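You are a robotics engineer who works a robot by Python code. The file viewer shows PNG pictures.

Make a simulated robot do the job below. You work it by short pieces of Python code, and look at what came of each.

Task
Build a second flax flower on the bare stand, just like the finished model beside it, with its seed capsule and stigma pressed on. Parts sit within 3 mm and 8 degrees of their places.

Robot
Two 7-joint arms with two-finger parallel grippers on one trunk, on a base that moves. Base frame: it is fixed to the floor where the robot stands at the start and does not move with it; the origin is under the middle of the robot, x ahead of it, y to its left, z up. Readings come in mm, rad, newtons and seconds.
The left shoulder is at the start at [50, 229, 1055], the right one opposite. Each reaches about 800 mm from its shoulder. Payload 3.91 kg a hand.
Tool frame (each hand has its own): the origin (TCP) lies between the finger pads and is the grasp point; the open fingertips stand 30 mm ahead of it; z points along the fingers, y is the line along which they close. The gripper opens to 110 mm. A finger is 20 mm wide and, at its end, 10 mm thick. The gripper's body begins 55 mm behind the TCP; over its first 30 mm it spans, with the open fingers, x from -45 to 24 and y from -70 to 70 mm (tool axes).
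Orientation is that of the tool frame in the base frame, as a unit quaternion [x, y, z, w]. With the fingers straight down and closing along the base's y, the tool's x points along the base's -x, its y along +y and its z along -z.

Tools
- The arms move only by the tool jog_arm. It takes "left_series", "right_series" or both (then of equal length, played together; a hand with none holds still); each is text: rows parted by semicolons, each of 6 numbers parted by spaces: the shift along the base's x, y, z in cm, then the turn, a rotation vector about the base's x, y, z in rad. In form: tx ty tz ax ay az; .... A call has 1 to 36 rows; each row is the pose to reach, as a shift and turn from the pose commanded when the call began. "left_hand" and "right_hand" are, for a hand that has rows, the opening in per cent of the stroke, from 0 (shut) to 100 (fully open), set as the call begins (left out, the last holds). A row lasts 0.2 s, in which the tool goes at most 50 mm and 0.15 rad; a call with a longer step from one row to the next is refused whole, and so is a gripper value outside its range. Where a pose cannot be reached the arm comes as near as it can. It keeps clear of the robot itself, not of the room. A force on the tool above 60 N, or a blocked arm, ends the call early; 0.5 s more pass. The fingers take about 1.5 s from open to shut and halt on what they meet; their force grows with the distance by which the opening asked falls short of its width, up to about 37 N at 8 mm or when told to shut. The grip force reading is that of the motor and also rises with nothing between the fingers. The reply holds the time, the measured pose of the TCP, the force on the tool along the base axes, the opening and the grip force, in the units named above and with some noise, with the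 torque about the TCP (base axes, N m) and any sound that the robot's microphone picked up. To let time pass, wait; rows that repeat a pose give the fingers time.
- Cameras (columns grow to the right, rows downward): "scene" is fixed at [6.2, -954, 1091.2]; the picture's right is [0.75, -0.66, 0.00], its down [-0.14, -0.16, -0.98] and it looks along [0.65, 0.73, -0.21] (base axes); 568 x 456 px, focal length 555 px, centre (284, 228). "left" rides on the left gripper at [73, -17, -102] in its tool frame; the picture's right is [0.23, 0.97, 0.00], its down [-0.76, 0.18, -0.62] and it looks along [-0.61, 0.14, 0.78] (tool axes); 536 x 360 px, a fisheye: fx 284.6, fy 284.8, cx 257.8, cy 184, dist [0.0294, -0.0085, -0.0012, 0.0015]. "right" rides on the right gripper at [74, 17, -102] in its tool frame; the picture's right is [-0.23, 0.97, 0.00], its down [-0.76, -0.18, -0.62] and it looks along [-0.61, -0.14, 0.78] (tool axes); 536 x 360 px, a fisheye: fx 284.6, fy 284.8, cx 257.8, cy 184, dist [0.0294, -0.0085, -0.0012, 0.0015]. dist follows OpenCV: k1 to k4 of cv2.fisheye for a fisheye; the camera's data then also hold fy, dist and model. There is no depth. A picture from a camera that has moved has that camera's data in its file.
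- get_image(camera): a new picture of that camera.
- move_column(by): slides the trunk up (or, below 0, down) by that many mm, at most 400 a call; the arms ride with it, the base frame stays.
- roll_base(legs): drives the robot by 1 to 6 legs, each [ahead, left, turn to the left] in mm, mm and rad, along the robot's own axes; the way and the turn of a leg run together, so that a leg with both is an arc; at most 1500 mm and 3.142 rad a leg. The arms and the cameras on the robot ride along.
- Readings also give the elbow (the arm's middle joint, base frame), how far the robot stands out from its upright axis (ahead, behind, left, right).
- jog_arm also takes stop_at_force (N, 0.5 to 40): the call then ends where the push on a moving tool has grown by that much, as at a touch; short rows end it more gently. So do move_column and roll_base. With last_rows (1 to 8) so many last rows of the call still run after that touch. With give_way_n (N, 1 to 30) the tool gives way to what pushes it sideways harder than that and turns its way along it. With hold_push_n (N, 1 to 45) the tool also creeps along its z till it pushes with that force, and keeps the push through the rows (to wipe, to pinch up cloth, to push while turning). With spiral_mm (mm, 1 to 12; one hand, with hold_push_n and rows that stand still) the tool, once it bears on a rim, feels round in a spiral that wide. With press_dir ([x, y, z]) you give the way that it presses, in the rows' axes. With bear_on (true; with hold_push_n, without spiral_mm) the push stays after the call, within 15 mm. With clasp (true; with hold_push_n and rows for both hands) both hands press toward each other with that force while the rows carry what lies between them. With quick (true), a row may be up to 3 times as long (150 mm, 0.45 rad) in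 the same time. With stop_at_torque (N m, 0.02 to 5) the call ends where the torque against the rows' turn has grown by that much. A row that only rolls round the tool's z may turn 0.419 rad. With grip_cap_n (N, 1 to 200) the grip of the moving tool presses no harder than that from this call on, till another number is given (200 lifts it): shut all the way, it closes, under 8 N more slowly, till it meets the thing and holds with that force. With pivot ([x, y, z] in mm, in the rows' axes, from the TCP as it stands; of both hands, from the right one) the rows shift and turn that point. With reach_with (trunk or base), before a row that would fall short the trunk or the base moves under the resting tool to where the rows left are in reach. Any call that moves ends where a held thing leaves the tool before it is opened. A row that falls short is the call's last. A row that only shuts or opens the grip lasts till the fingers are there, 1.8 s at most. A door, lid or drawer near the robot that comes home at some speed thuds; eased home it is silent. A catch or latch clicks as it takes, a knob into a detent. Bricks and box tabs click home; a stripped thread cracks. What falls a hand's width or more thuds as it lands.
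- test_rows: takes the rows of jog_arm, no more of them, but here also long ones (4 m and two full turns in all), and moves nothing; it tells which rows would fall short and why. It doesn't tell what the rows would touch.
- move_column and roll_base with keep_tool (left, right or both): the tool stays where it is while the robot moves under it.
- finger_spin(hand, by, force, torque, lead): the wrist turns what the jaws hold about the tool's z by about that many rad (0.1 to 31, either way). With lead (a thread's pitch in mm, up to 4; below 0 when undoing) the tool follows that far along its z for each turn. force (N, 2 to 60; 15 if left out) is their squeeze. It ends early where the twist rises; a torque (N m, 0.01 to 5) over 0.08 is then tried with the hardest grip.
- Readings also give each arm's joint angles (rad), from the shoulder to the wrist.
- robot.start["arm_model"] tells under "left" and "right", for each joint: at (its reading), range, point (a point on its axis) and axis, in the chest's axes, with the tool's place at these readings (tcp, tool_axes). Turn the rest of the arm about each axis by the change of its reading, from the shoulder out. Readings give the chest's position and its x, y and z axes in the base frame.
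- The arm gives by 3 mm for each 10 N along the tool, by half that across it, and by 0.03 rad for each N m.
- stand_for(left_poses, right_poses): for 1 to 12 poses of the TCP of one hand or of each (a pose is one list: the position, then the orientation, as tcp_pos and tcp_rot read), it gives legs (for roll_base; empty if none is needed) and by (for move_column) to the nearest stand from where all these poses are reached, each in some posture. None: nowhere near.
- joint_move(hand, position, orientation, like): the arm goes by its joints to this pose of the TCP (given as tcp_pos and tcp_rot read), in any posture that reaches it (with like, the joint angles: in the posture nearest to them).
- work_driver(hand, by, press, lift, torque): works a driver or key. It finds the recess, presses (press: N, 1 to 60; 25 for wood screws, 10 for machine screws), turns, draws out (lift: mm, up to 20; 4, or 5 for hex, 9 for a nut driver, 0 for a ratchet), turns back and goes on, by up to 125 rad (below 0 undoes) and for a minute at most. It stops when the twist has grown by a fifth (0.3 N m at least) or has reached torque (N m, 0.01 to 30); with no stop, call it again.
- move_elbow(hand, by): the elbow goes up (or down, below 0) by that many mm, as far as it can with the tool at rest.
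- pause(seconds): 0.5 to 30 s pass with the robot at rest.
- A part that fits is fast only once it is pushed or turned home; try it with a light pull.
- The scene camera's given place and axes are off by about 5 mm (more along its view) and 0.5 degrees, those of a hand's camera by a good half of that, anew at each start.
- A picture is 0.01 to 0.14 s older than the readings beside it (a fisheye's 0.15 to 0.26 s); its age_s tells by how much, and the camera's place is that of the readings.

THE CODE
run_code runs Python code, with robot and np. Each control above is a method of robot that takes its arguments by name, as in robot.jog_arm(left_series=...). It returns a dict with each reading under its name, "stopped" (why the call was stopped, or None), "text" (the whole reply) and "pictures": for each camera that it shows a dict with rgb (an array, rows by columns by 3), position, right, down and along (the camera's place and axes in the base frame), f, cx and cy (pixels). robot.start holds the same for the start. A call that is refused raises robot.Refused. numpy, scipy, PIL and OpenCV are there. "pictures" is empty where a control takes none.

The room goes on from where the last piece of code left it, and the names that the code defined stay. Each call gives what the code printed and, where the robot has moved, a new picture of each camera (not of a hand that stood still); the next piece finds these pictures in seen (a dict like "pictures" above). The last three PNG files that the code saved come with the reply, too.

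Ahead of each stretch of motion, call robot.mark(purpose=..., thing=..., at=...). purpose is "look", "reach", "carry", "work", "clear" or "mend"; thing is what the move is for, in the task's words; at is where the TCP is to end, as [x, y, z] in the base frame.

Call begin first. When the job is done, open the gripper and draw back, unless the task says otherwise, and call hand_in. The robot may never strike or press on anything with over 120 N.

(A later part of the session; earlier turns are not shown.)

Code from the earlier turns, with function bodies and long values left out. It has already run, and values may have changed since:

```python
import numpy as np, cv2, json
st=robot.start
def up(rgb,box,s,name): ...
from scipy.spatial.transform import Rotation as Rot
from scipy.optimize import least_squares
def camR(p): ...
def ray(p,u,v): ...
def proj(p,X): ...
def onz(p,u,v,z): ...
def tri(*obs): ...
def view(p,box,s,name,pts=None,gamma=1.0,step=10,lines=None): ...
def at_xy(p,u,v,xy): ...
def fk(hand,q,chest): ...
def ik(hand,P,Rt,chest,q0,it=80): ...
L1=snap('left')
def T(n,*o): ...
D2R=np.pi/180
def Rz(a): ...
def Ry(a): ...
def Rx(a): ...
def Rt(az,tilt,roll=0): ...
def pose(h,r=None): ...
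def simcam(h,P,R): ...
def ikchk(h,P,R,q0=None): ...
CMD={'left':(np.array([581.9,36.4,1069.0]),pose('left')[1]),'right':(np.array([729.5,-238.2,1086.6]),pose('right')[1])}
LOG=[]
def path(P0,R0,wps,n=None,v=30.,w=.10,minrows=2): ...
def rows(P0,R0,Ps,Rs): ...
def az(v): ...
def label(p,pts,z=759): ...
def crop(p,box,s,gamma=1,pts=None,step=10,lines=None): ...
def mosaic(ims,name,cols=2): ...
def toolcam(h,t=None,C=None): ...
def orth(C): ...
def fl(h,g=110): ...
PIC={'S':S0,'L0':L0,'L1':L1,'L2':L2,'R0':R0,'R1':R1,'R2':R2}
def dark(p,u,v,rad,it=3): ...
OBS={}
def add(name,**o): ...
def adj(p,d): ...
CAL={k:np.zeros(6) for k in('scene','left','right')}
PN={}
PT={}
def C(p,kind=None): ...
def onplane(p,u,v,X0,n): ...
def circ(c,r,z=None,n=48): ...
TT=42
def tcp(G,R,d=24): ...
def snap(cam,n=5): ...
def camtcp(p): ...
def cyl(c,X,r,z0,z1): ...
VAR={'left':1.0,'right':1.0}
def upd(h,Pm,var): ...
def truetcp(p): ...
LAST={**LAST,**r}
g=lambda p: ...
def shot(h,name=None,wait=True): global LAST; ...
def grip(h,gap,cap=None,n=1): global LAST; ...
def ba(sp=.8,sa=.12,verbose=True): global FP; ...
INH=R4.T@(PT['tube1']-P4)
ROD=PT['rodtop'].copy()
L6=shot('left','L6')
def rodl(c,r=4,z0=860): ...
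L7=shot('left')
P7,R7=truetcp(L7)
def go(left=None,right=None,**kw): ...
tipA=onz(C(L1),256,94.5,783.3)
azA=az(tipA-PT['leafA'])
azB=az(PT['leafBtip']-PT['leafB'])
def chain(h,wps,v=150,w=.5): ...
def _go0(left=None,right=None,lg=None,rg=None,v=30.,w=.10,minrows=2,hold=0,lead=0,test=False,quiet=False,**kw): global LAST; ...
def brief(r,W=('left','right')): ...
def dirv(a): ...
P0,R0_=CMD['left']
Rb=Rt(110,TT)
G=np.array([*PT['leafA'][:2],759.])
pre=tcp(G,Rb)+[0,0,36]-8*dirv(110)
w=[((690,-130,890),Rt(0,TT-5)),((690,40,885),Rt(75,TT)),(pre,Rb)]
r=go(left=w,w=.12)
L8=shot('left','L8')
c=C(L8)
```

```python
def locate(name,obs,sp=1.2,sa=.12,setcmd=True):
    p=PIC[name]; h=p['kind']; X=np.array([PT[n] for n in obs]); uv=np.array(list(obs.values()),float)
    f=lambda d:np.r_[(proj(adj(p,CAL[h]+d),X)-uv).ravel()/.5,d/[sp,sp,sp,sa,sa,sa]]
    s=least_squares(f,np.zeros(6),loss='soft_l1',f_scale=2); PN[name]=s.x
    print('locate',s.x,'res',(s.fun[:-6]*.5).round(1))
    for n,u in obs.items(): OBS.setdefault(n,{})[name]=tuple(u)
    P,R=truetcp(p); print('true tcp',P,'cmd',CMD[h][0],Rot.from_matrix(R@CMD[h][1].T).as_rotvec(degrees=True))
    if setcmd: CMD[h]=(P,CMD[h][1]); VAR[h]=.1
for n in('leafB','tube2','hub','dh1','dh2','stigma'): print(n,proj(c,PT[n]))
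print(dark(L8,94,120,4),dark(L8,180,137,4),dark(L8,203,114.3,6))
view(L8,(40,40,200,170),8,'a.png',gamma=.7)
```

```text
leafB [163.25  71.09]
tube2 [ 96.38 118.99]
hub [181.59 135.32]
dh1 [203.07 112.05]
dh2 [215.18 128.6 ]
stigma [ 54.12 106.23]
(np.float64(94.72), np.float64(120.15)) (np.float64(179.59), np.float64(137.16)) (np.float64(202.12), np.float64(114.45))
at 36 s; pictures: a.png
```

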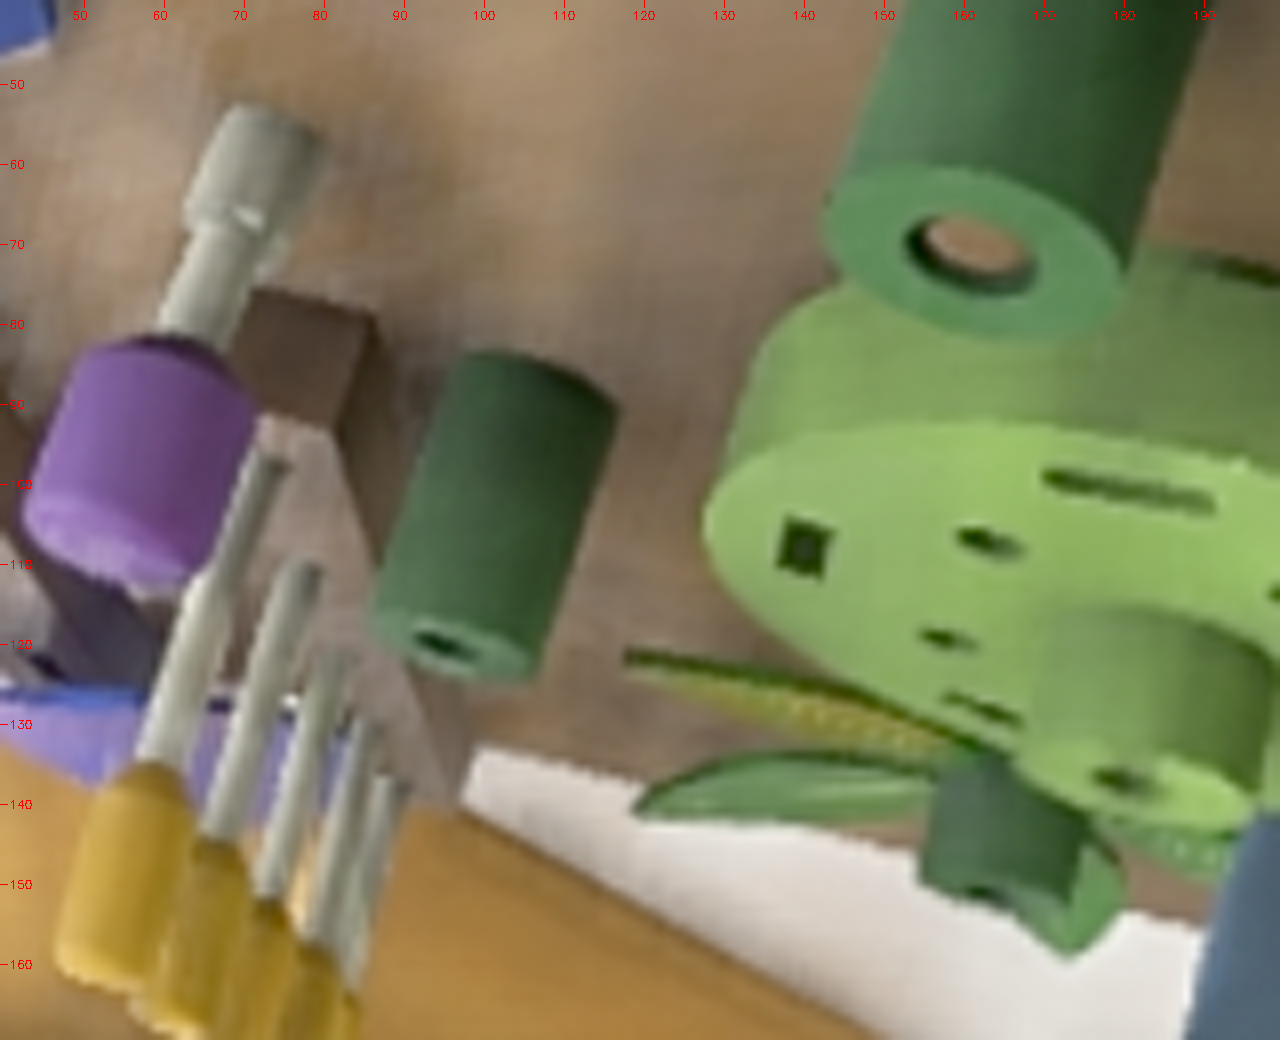

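```python
locate('L8',dict(leafA=(264.8,106.7),leafB=(161,71.2),tube2=(95.5,120.3),hub=(181,137),dh1=(202.8,114.3),dh5=(163.3,107.2),dh4=(158,119.3),ds4=(140,108),ds5=(180.5,100.7)),setcmd=False)
ba(verbose=False); print(CAL,PT['leafA'],PT['leafB'],PN['L8'])
CMD['left']=(truetcp(L8)[0],CMD['left'][1]); print(CMD['left'][0]); VAR['left']=.1
G=np.array([*PT['leafA'][:2],759.])
r=go(left=[(tcp(G,Rb)+[0,0,14]-2*dirv(110),Rb),(tcp(G,Rb),Rb)],v=10)
r=grip('left',0,20)
L9=shot('left','L9',wait=False); c=C(L9)
view(L9,(170,60,400,220),6,'a.png',gamma=.7,lines=cyl(c,PT['leafA'],9.7,741.5,767))
```

```text
locate [ 0.77 -0.54  0.52 -0.16  0.1  -0.05] res [ 0.4  0.4  0.8  1.5  0.2  0.1 -0.1 -0.2 -0.5 -0.8 -0.3 -0.2 -0.1 -0.1 -0.7 -0.4 -0.  -0.4]
true tcp [654.65 125.39 811.31] cmd [654.92 126.93 812.8 ] [-0.   -0.24 -0.35]
{'scene': array([-0.68,  1.6 ,  1.38, -0.04,  0.08, -0.21]), 'left': array([-1.07, -0.16,  3.01, -0.13,  0.04,  0.08]), 'right': array([ 1.24, -0.18, -0.71,  0.15, -0.12,  0.2 ])} [647.02 149.92 767.84] [706.94 152.45 767.96] [ 0.14 -0.06  0.22 -0.04 -0.02 -0.  ]
[654.97 125.38 812.12]
left pos [653.  136.8 778.8] err [0.48 1.97 1.96] rot err [ 0.09 -0.1  -0.15] F [0.1, 0.4, 0.6]  gap 32.2 grip 0.1 q [ 1.79  0.48 -2.33  2.03 -1.5   1.61  0.23] elbow [660.2, 246.7, 1106.5]
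stopped: None | chest [333.3, -109.0, 1059.6] | t 37.7 {}
left pos [653.  136.8 778.7] err [0.45 1.84 1.73] rot err [ 0.09 -0.1  -0.15] F [-0.2, 0.5, 1.1] [-0.29, 0.31, 0.32] gap 18.3 grip 18.1 q [ 1.79  0.48 -2.33  2.03 -1.5   1.61  0.23] elbow [660.2, 246.7, 1106.5]
right pos [ 722.  -591.7 1076.5] err [2.  0.3 0.5] rot err [ 0.    0.   -0.29] F [-0.1, 0.2, -0.2] [-0.05, -0.27, -0.12] gap 109.9 grip 0.0 q [ 2.49  1.3  -2.04  1.53 -1.35  2.01 -2.48] elbow [452.3, -631.8, 1132.2]
stopped: None | chest [333.3, -109.0, 1059.6] | t 38.8 {}
left cam-tcp [653.33 134.4  777.27] vs cmd [ 0.78 -0.56  0.3 ] [ 0.12 -0.23 -0.24]
at 39 s; pictures: scene, left, a.png
```

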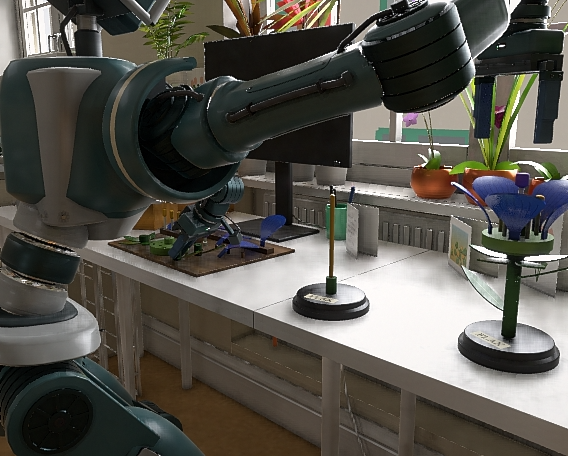

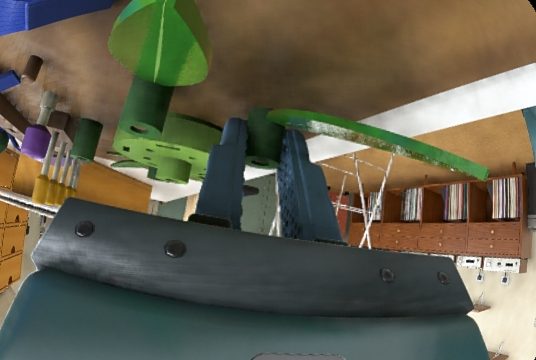

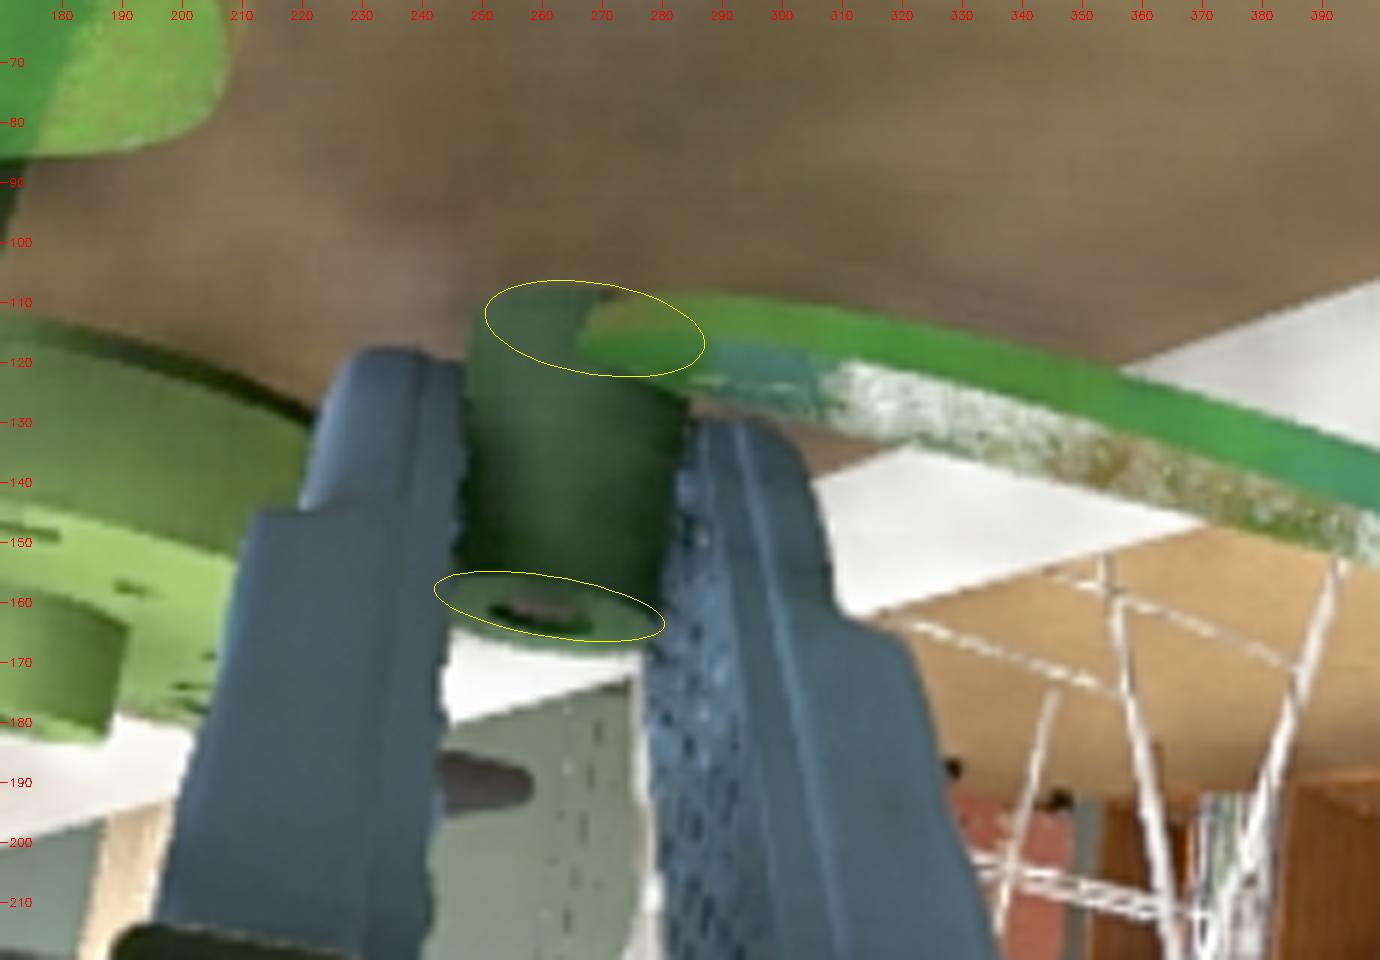

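```python
def tcam(h): return adj(toolcam(h),CAL[h])
def inhand(h,X,uv,pose_=None):
    P,R=pose_ or CMD[h]; x=R.T@(np.array(X)-P); t=tcam(h); d=ray(t,*uv); x2=t['position']+d*np.dot(x-t['position'],d); print('in hand',x,'->',x2); return x2
INH=inhand('left',PT['leafA'],(259.7,162))
P0,R0_=CMD['left']; t=tcam('left'); up_=R0_.T@[0,0,1]
d=R0_@ray(t,489,178); o=P0+R0_@t['position']; cA=P0+R0_@INH
s=np.linspace(5,100,2000); X=o+np.outer(s,d); i=np.argmin(np.abs(np.linalg.norm(X[:,:2]-cA[:2],axis=1)-103.2)); print('tip',X[i],az(X[i]-cA))
psi=az(X[i]-cA)-110
ROD=PT['rodtop'].copy(); print(ROD)
azs=105.7-psi-360; print(azs)
Rs=Rt(azs,TT); P=ROD+[0,0,25+11]-Rs@INH
robot.mark(purpose="carry",thing="lower leaf piece onto the rod",at=list(P-[0,0,160]))
r=go(left=[(P0+[0,0,32],R0_)],v=9,stop_at_force=8)
w=[(P0+[10,-25,110],Rt(98,TT)),((690,-80,965),Rt(20,TT)),(P+[-4,45,10],Rt(azs+12,TT)),(P,Rs)]
if not r['stopped'] and 'every' in go(left=w,test=True,w=.11):
    r=go(left=w,w=.11)
    L10=shot('left','L10'); S7=snap('scene',8); c=C(L10); cs=C(S7,'scene')
    P6,R6=truetcp(L10); tt=P6+R6@INH; print('tube top',tt)
    view(L10,(200,0,340,200),7,'a.png',gamma=.7,lines=cyl(c,tt,9.7,tt[2]-25,tt[2])+rodl(c))
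    mosaic([crop(S7,(300,150,360,215),12,gamma=.6),crop(S7,(300,150,360,215),12,gamma=.6,lines=cyl(cs,tt,9.7,tt[2]-25,tt[2])+rodl(cs,z0=910))],'b.png')
```

```text
in hand [-5.73  0.08 17.46] -> [-5.54  0.03 17.59]
tip [644.99  46.71 785.48] -91.16236514554342
[ 707.33 -286.97  938.78]
-53.137634854456564
left pos [651.4 137.3 809.1] err [-1.15  2.34  0.13] rot err [-0.05 -0.18  0.01] F [0.2, -0.3, 0.0]  gap 18.3 grip 17.4 q [ 1.86  0.51 -2.3   2.08 -1.44  1.66  0.21] elbow [654.8, 256.4, 1123.2]
stopped: None | chest [333.3, -109.0, 1059.6] | t 40.5 {}
31 rows: every row is in reach
left pos [ 698.3 -271.5  984.8] err [0.53 2.77 0.66] rot err [-0.2  -0.08  0.15] F [0.8, -0.3, -0.1]  gap 18.3 grip 17.8 q [ 2.02  0.07 -1.71  1.93 -1.86  0.92 -1.98] elbow [664.0, 120.9, 1191.7]
stopped: None | chest [333.4, -111.4, 1058.7] | t 47.0 {}
left cam-tcp [ 698.7  -271.82  983.95] vs cmd [ 0.89  2.23 -0.24] [-0.13  0.02 -0.07]
tube top [ 708.24 -284.55  974.61]
at 48 s; pictures: scene, left, a.png, b.png
```

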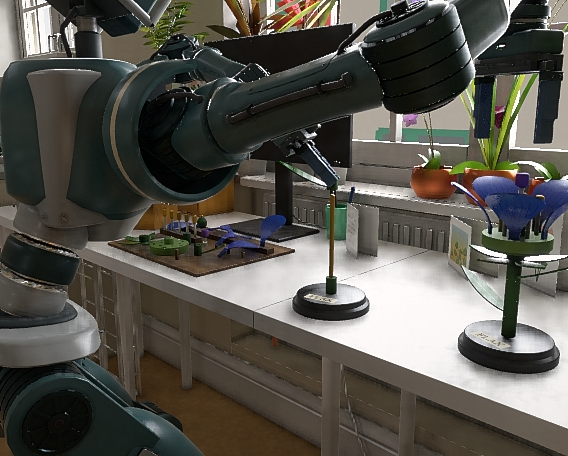

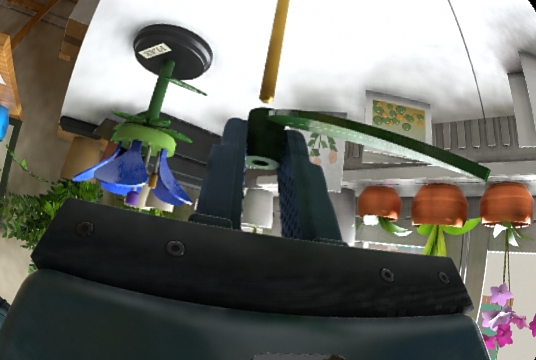

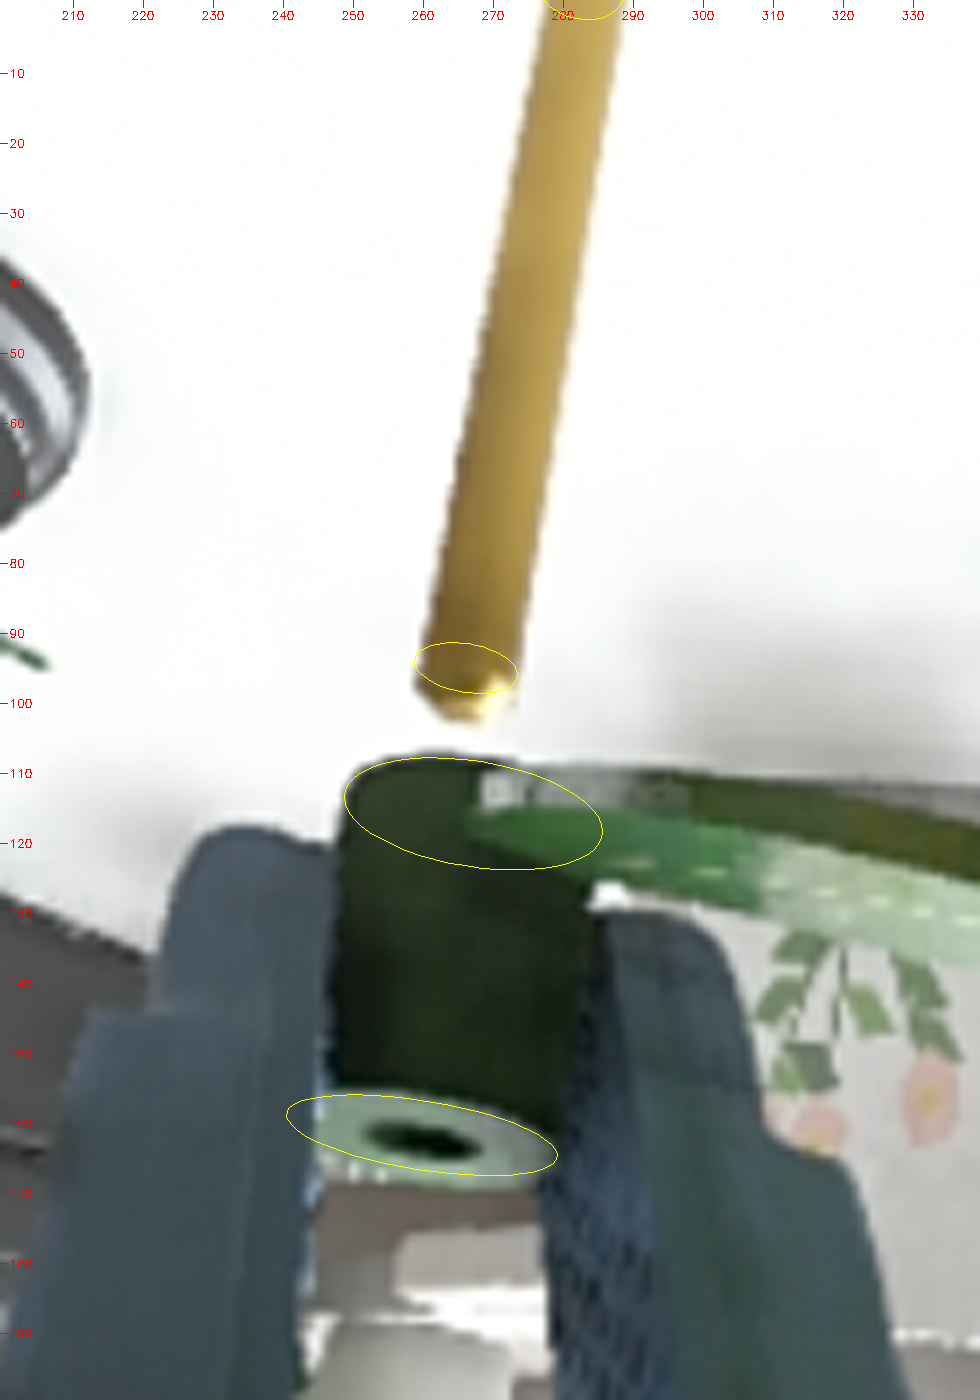

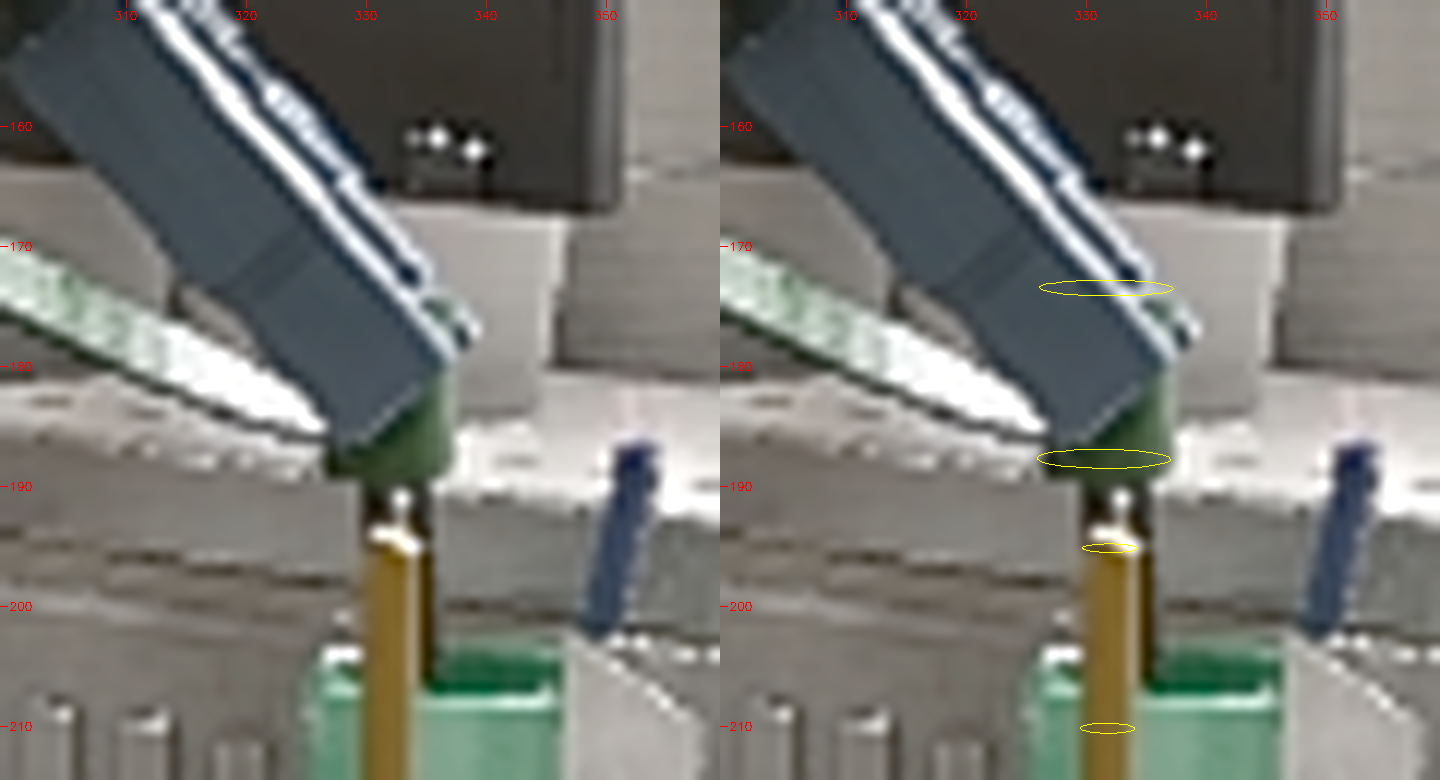

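```python
def solve_shift(R,dy_tool,d_scene):
    A=np.array([R[:2,1],[.69,-.72]]); return np.r_[np.linalg.solve(A,[dy_tool,d_scene]),0]
P0,R0_=CMD['left']; sh=solve_shift(R0_,-2.2,.6); print(sh)
P1=P0+sh
r=go(left=[(P1+[0,0,-5],R0_),(P1+[0,0,-40],R0_)],v=5,stop_at_force=4)
if not r['stopped']:
    P0,R0_=CMD['left']; r=go(left=[(P0+[0,0,-113],R0_)],v=8,stop_at_force=5)
if not r['stopped']:
    P0,R0_=CMD['left']; r=go(left=[(P0+[0,0,-11],R0_)],v=1.6,stop_at_force=2.5)
L11=shot('left'); P7,R7=truetcp(L11); print('tube top',P7+R7@INH); S8=snap('scene')
mosaic([crop(L11,(200,30,350,200),5,gamma=.6),crop(S8,(260,220,370,325),8,gamma=.6)],'b.png')
```

```text
[-1.24 -2.02  0.  ]
left pos [ 697.8 -275.3  943.5] err [ 1.22  0.77 -0.69] rot err [-0.08  0.15  0.16] F [-0.5, 0.2, -0.1]  gap 18.3 grip 17.5 q [ 1.95  0.04 -1.77  1.94 -2.    0.9  -1.89] elbow [673.2, 111.3, 1166.9]
stopped: None | chest [333.4, -111.4, 1058.7] | t 49.9 {}
left pos [ 697.4 -275.3  830.4] err [ 0.72  0.7  -0.73] rot err [-0.27 -0.09 -0.03] F [2.2, -1.4, 1.1]  gap 18.3 grip 17.8 q [ 1.7  -0.02 -1.95  1.91 -2.38  0.88 -1.72] elbow [692.6, 94.5, 1090.9]
stopped: None | chest [333.5, -111.5, 1058.7] | t 54.9 {}
left pos [ 696.6 -276.   825.7] err [0. 0. 0.] rot err [0. 0. 0.] F [0.4, -0.4, 1.2]  gap 18.3 grip 17.9 q [ 1.69 -0.02 -1.96  1.9  -2.39  0.87 -1.72] elbow [695.3, 91.6, 1087.4]
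stopped: stopped in row 7 (left hand): the force on the tool changed by as much as was asked; the commanded pose now lies on the row's line, as far along as the tool got | chest [333.4, -111.4, 1058.6] | t 56.7 {}
cmd now [ 696.68 -276.    825.7 ]
left cam-tcp [ 698.64 -275.32  825.18] vs cmd [ 1.96  0.68 -0.52] [-0.19 -0.01  0.08]
tube top [ 708.21 -288.03  815.86]
at 57 s; pictures: scene, left, b.png
```

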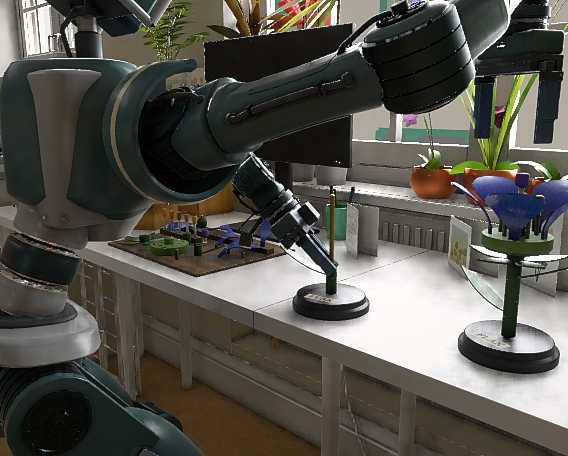

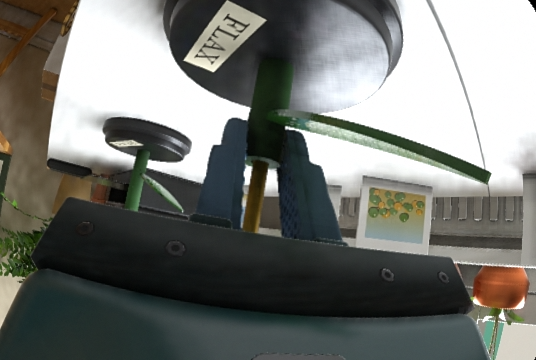

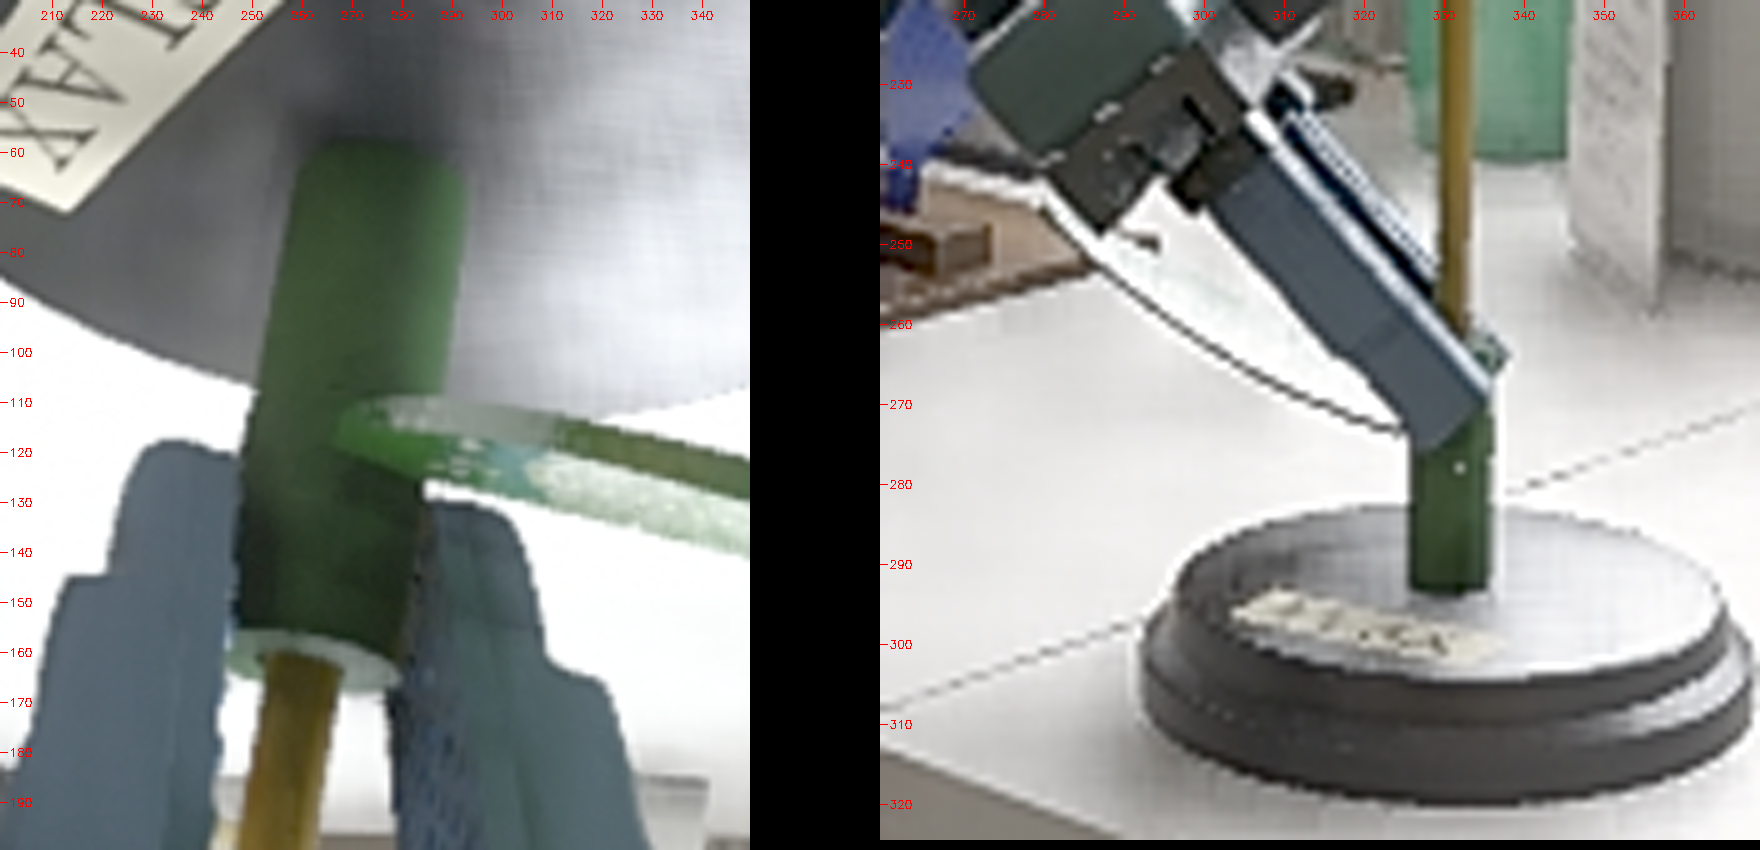

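```python
P0,R0_=CMD['left']
Pc=P0-48*R0_[:,2]+[0,0,6]
robot.mark(purpose="clear",thing="lower leaf piece",at=list(Pc))
r=go(left=[(Pc,R0_)],lg=32,lead=2,v=20)
Rb=Rt(0,TT); G=np.array([*PT['tube2'][:2],761.5]); pre=tcp(G,Rb)+[0,0,36]-12*dirv(0)
w=[((670,-150,900),Rt(-42,TT)),((700,170,865),Rt(-8,TT)),(pre,Rb)]
robot.mark(purpose="reach",thing="second plain stem piece",at=list(tcp(G,Rb)))
r=go(left=w,w=.12)
L12=shot('left','L12'); c=C(L12); S9=snap('scene')
for n in('tube2','hub','dh4','dh5','dh3','calyx','stigma','slot3','slot2'): print(n,proj(c,PT[n]))
view(L12,(130,0,400,200),5,'a.png',gamma=.7,lines=cyl(c,PT['tube2'],9.7,740.5,770.3))
cs=C(S9,'scene'); tipw=np.r_[ROD[:2],834]+103.2*dirv(105.7)
view(S9,(260,220,370,325),8,'b.png',gamma=.6,pts=[proj(cs,tipw)])
```

```text
left pos [ 677.8 -248.3  868.5] err [0.39 2.   1.13] rot err [-0.29 -0.03  0.11] F [0.8, 1.5, 0.3]  gap 32.0 grip 0.1 q [ 1.79  0.06 -1.9   2.07 -2.32  0.94 -1.7 ] elbow [689.4, 122.3, 1119.4]
stopped: None | chest [333.3, -111.4, 1058.7] | t 59.1 {}
left pos [674.7 -84.  895.7] err [ -41.23 -346.65   80.36] rot err [ -0.3   -0.19 -35.29] F [0.6, 0.7, 0.7]  gap 32.0 grip 0.1 q [ 1.91  0.55 -1.94  2.51 -2.35  1.13 -1.53] elbow [645.8, 263.6, 1138.0]
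stopped: None | chest [334.8, -110.6, 1054.0] | t 61.1 {'left hand out of reach, approached as far as the arm can': 'row 8 (row 8: joint 4 at its end (1 is at the shoulder); short by 18.0 mm and 0.035 rad)'}
left cam-tcp [674.89 -83.67 895.92] vs cmd [ -33.   -278.72   64.91] [ -0.26  -0.12 -35.2 ]
tube2 [670.11  83.93]
hub [701.7  33.7]
dh4 [689.37  38.26]
dh5 [668.88  31.03]
dh3 [715.22  18.05]
calyx [764.97  49.25]
stigma [631.64 101.06]
slot3 [602.68 106.51]
slot2 [549.97  98.94]
at 62 s; pictures: scene, left, a.png, b.png
```

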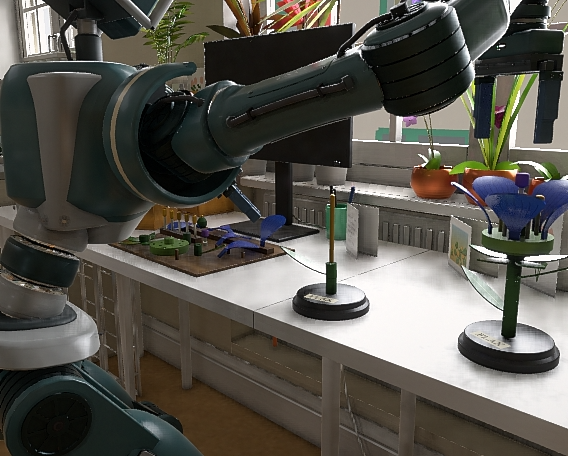

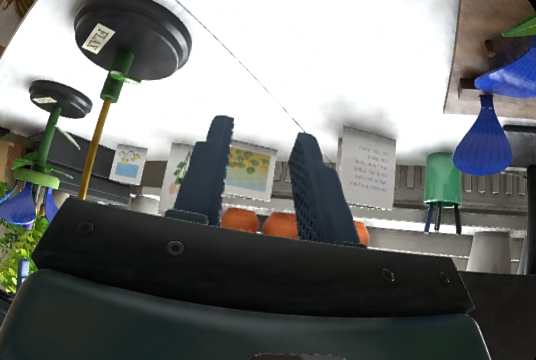

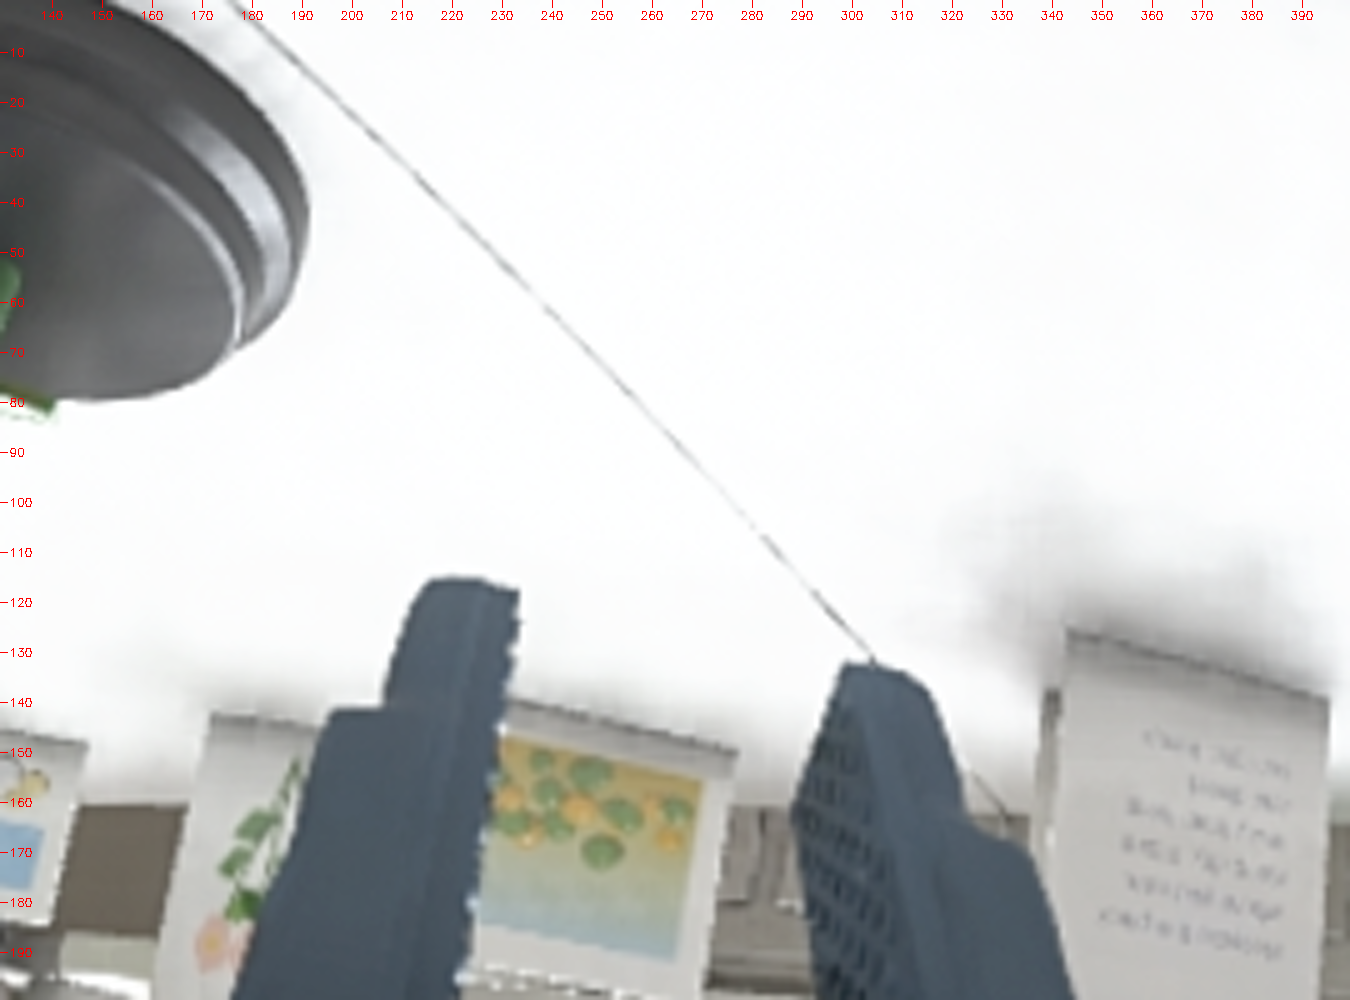

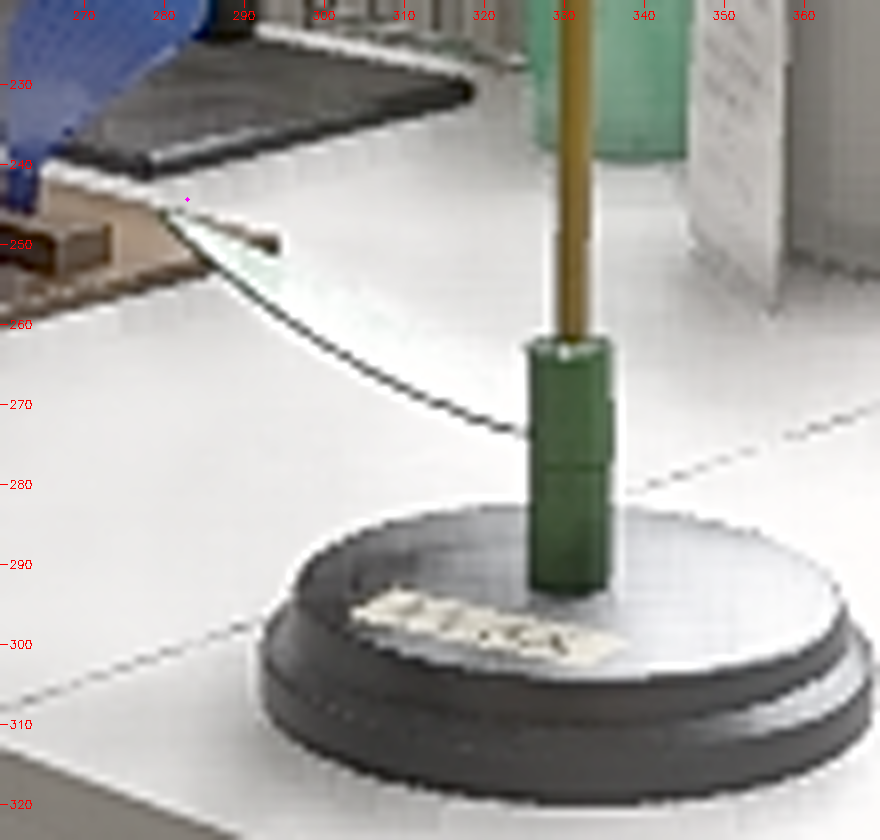

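```python
Pm,Rm=pose('left'); P_,R_=truetcp(L12); CMD['left']=((Pm+P_)/2,orth(Rm+R_)); VAR['left']=.6
print(CMD['left'][0],Rot.from_matrix(CMD['left'][1]@Rt(-35.2,42).T).as_rotvec(degrees=True))
c=C(L12)
tips=[np.r_[ROD[:2],834]+103.2*dirv(a) for a in(100,105.7,110,115)]
view(L12,(0,0,200,200),6,'a.png',gamma=1,pts=proj(c,tips+[ROD,PT['rodfoot'],PT['lab1'],PT['lab2'],PT['lab3'],PT['lab4']]))
print(proj(c,tips),proj(cs,tips))
X,e=tri((cs,279,245.3),(c,140.5,81.5)); print(X,e,az(X-ROD),np.linalg.norm((X-ROD)[:2]))
X=PT['mleaf1']; print(X,az(X-PT['mstig']),np.linalg.norm((X-PT['mstig'])[:2]))
```

```text
[674.85 -83.83 895.81] [-0.29 -0.01 -0.05]
[[158.05  91.05]
 [146.58  85.19]
 [137.22  80.93]
 [125.75  76.26]] [[286.03 243.39]
 [282.89 244.47]
 [280.78 245.34]
 [278.64 246.41]]
[ 671.73 -185.92  834.27] [0.52 1.41] 109.40352371949456 107.13506108129569
[ 793.36 -495.05  836.83] 75.00412449790603 103.04493909765752
at 62 s; pictures: a.png
```

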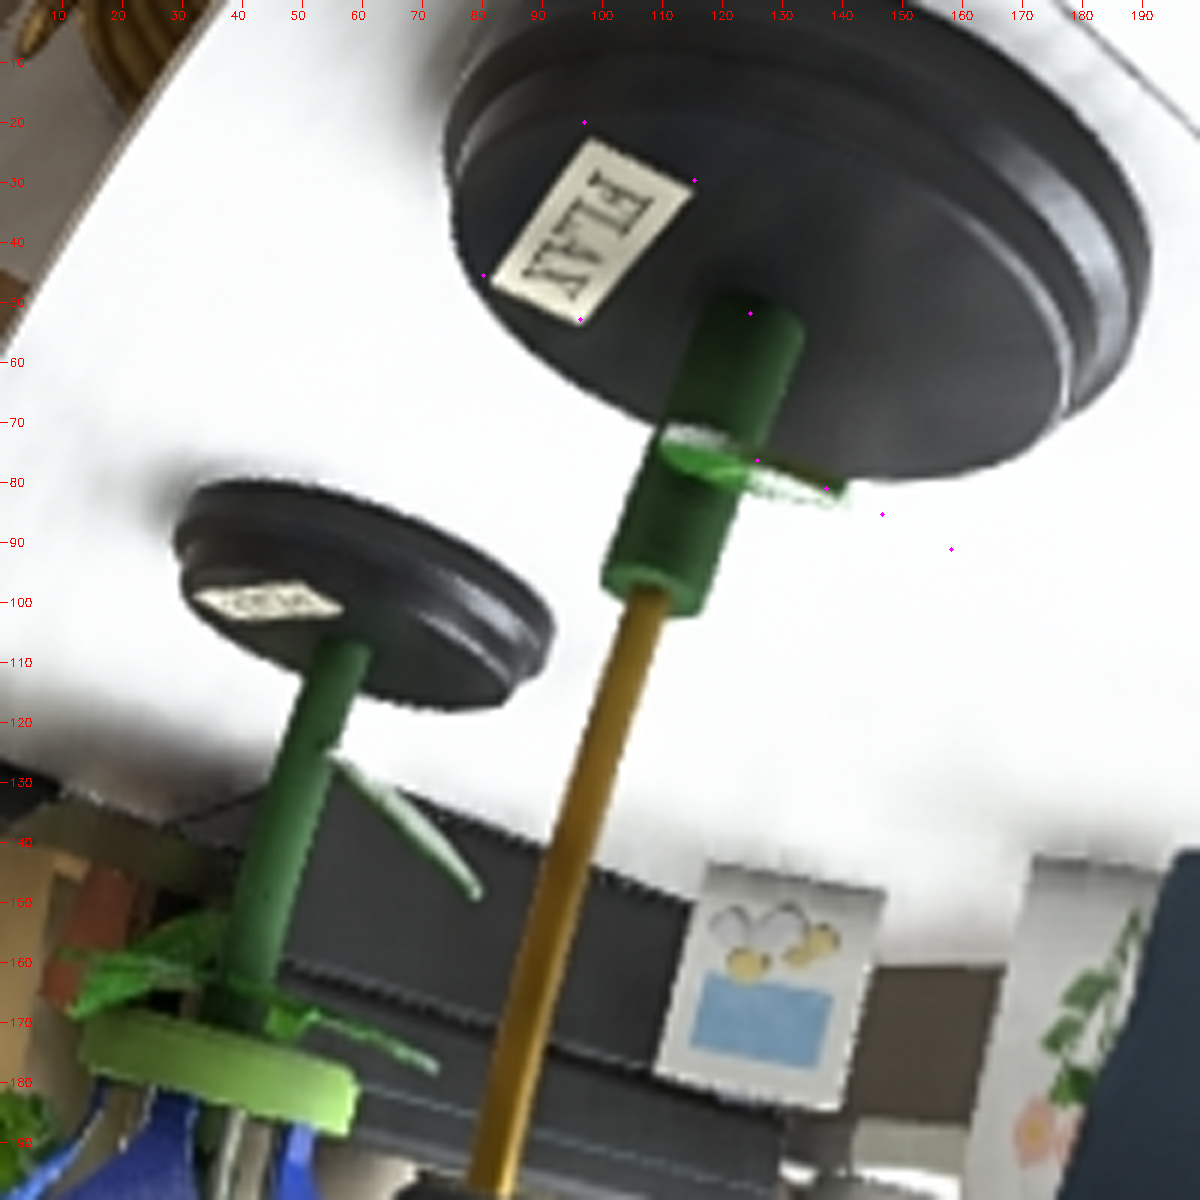

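```python
_go1=go
def go(left=None,right=None,check=True,**kw):
    if kw.get('test'): return _go1(left=left,right=right,**kw)
    if check:
        k2={k:v for k,v in kw.items() if k in('v','w','minrows','hold','lead')}
        t=_go1(left=left,right=right,test=True,**k2)
        if 'every row' not in t: raise RuntimeError('not in reach')
    return _go1(left=left,right=right,**kw)
Rb=Rt(3,TT); G=np.array([*PT['tube2'][:2],761.5]); pre=tcp(G,Rb)+[0,0,36]-10*dirv(3)
w=[((745,0,885),Rt(-22,TT-4)),((745,160,865),Rt(-4,TT-3)),(pre,Rb)]
r=go(left=w,w=.12)
L12=shot('left','L13'); c=C(L12)
for n in('tube2','hub','dh4','dh5','dh3','calyx','stigma','slot3','slot2','slot4','sep1'): print(n,proj(c,PT[n]))
view(L12,(30,0,400,200),4,'a.png',gamma=.7,lines=cyl(c,PT['tube2'],9.7,740.5,770.3))
```

```text
16 rows: every row is in reach
left pos [713.4 261.5 818. ] err [-4.57  0.21  2.66] rot err [0.16 0.53 0.38] F [0.1, 0.4, 0.2]  gap 32.0 grip 0.1 q [ 1.88  1.72 -2.29  2.37 -2.55  0.87 -2.07] elbow [359.0, 429.8, 1040.5]
stopped: None | chest [333.4, -110.7, 1061.2] | t 65.3 {}
left cam-tcp [713.49 261.65 816.77] vs cmd [-3.21  0.31  0.69] [0.13 0.46 0.05]
tube2 [263.22 108.71]
hub [219.43  19.15]
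dh4 [256.32  34.02]
dh5 [188.95  21.34]
dh3 [294.73  -7.14]
calyx [476.3   85.36]
stigma [186.15 126.37]
slot3 [209.31 126.21]
slot2 [125.11 111.19]
slot4 [295.96 143.96]
sep1 [354.3   93.62]
at 66 s; pictures: scene, left, a.png
```

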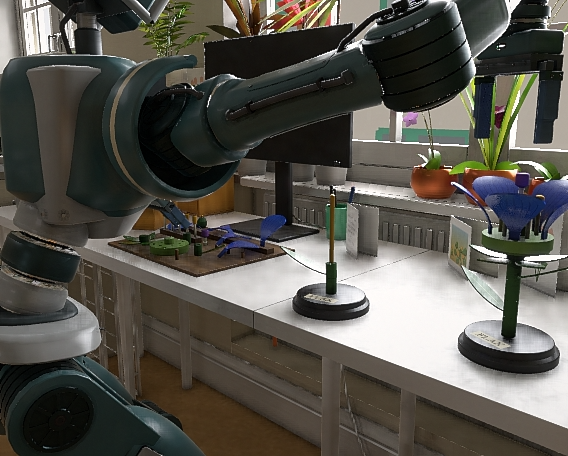

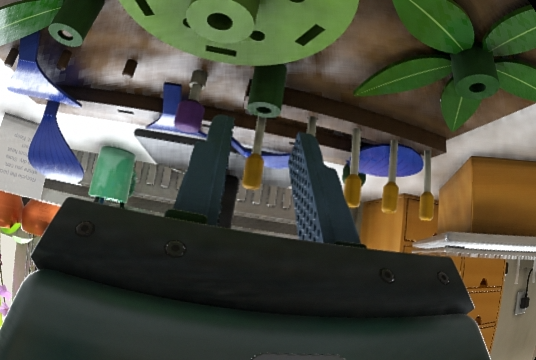

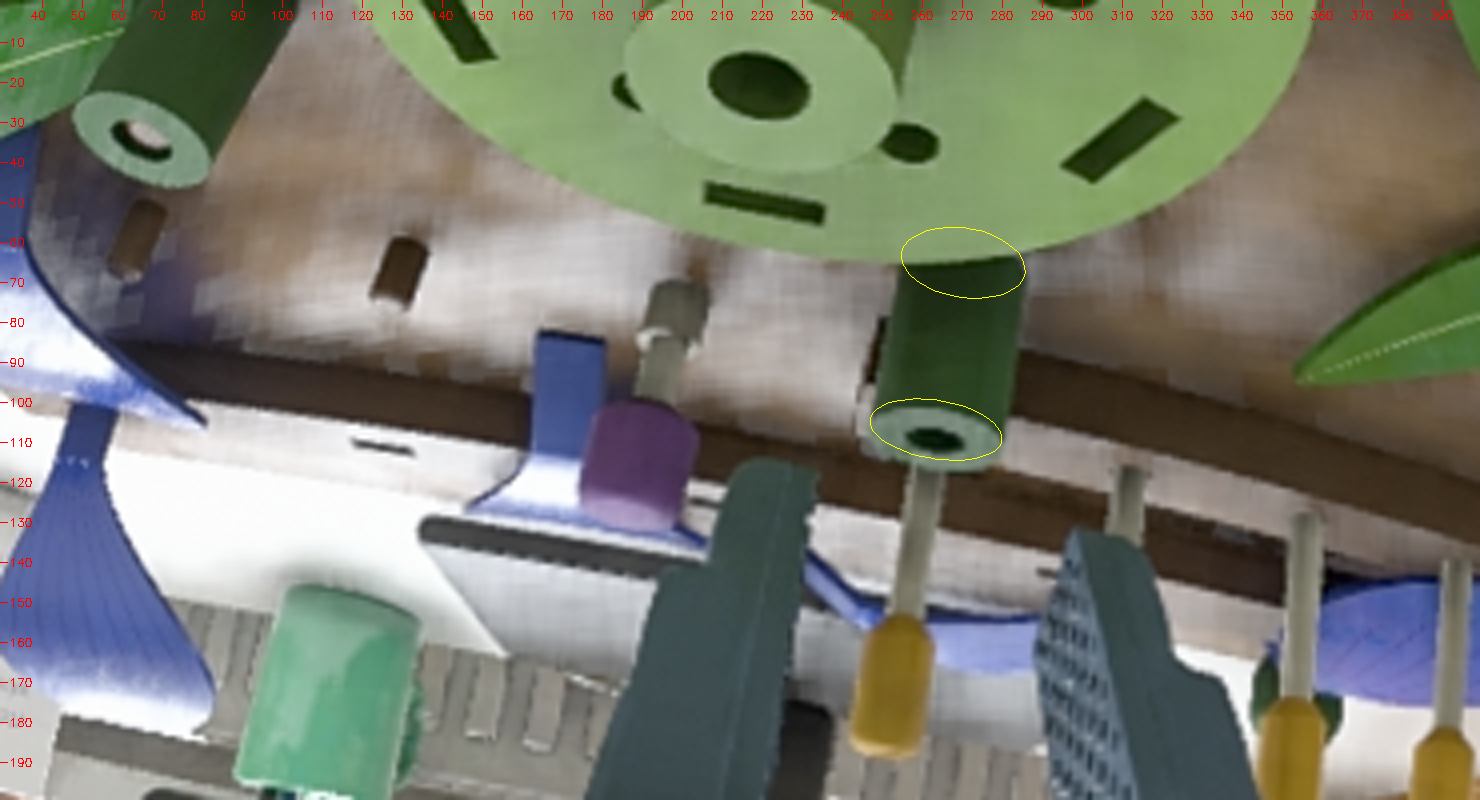

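```python
locate('L13',dict(tube2=(263.3,109),hub=(219.3,20.7),dh4=(257,35.2),leafB=(65,34.3),ds4=(220.8,50),ds3=(309.6,34.5),slot2=(125.5,111.2),sep1=(353,93.7),calyx=dark(L12,476.3,86,8)))
CMD['left']=(CMD['left'][0],orth(truetcp(L12)[1]+pose('left')[1]))
r=go(left=[(tcp(G,Rb)+[0,0,14]-2*dirv(3),Rb),(tcp(G,Rb),Rb)],v=10)
r=grip('left',0,20)
L14=shot('left','L14',wait=False); c=C(L14)
view(L14,(170,60,400,220),6,'a.png',gamma=.7,lines=cyl(c,PT['tube2'],9.7,740.5,770.3))
```

```text
locate [-0.03 -0.39 -0.33  0.06  0.02  0.11] res [ 0.2  0.2  0.7 -0.5 -0.2 -0.3 -0.6  0.2  0.1 -0.1 -1.   1.  -0.  -0.   1.5  0.6 -0.5 -0.7]
true tcp [713.15 261.46 816.59] cmd [716.69 261.35 816.08] [0.03 0.37 0.06]
6 rows: every row is in reach
left pos [730.1 261.7 780.8] err [ 2.15 -0.11  1.46] rot err [ 0.12 -0.34  0.23] F [0.6, 0.0, -0.1]  gap 32.0 grip 0.0 q [ 1.82  1.59 -2.38  2.27 -2.75  0.77 -1.84] elbow [395.9, 429.5, 1048.5]
stopped: None | chest [333.2, -110.7, 1061.2] | t 67.3 {}
left pos [730.1 261.7 780.7] err [ 2.   -0.11  1.26] rot err [ 0.12 -0.34  0.23] F [0.4, -0.4, 0.4] [0.14, 0.08, 0.38] gap 18.8 grip 17.8 q [ 1.82  1.59 -2.38  2.27 -2.75  0.77 -1.84] elbow [391.8, 428.8, 1050.5]
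right pos [ 722.1 -591.7 1076.5] err [2.1 0.3 0.5] rot err [-0.02 -0.11 -0.18] F [-0.5, -0.7, -0.1] [0.07, -0.1, 0.08] gap 109.9 grip 0.0 q [ 2.49  1.3  -2.03  1.53 -1.36  2.   -2.48] elbow [455.8, -635.7, 1134.7]
stopped: None | chest [333.3, -110.7, 1061.2] | t 68.4 {}
left cam-tcp [730.91 260.76 780.34] vs cmd [ 2.81 -1.04  0.9 ] [ 0.22 -0.31  0.13]
at 68 s; pictures: scene, left, a.png
```

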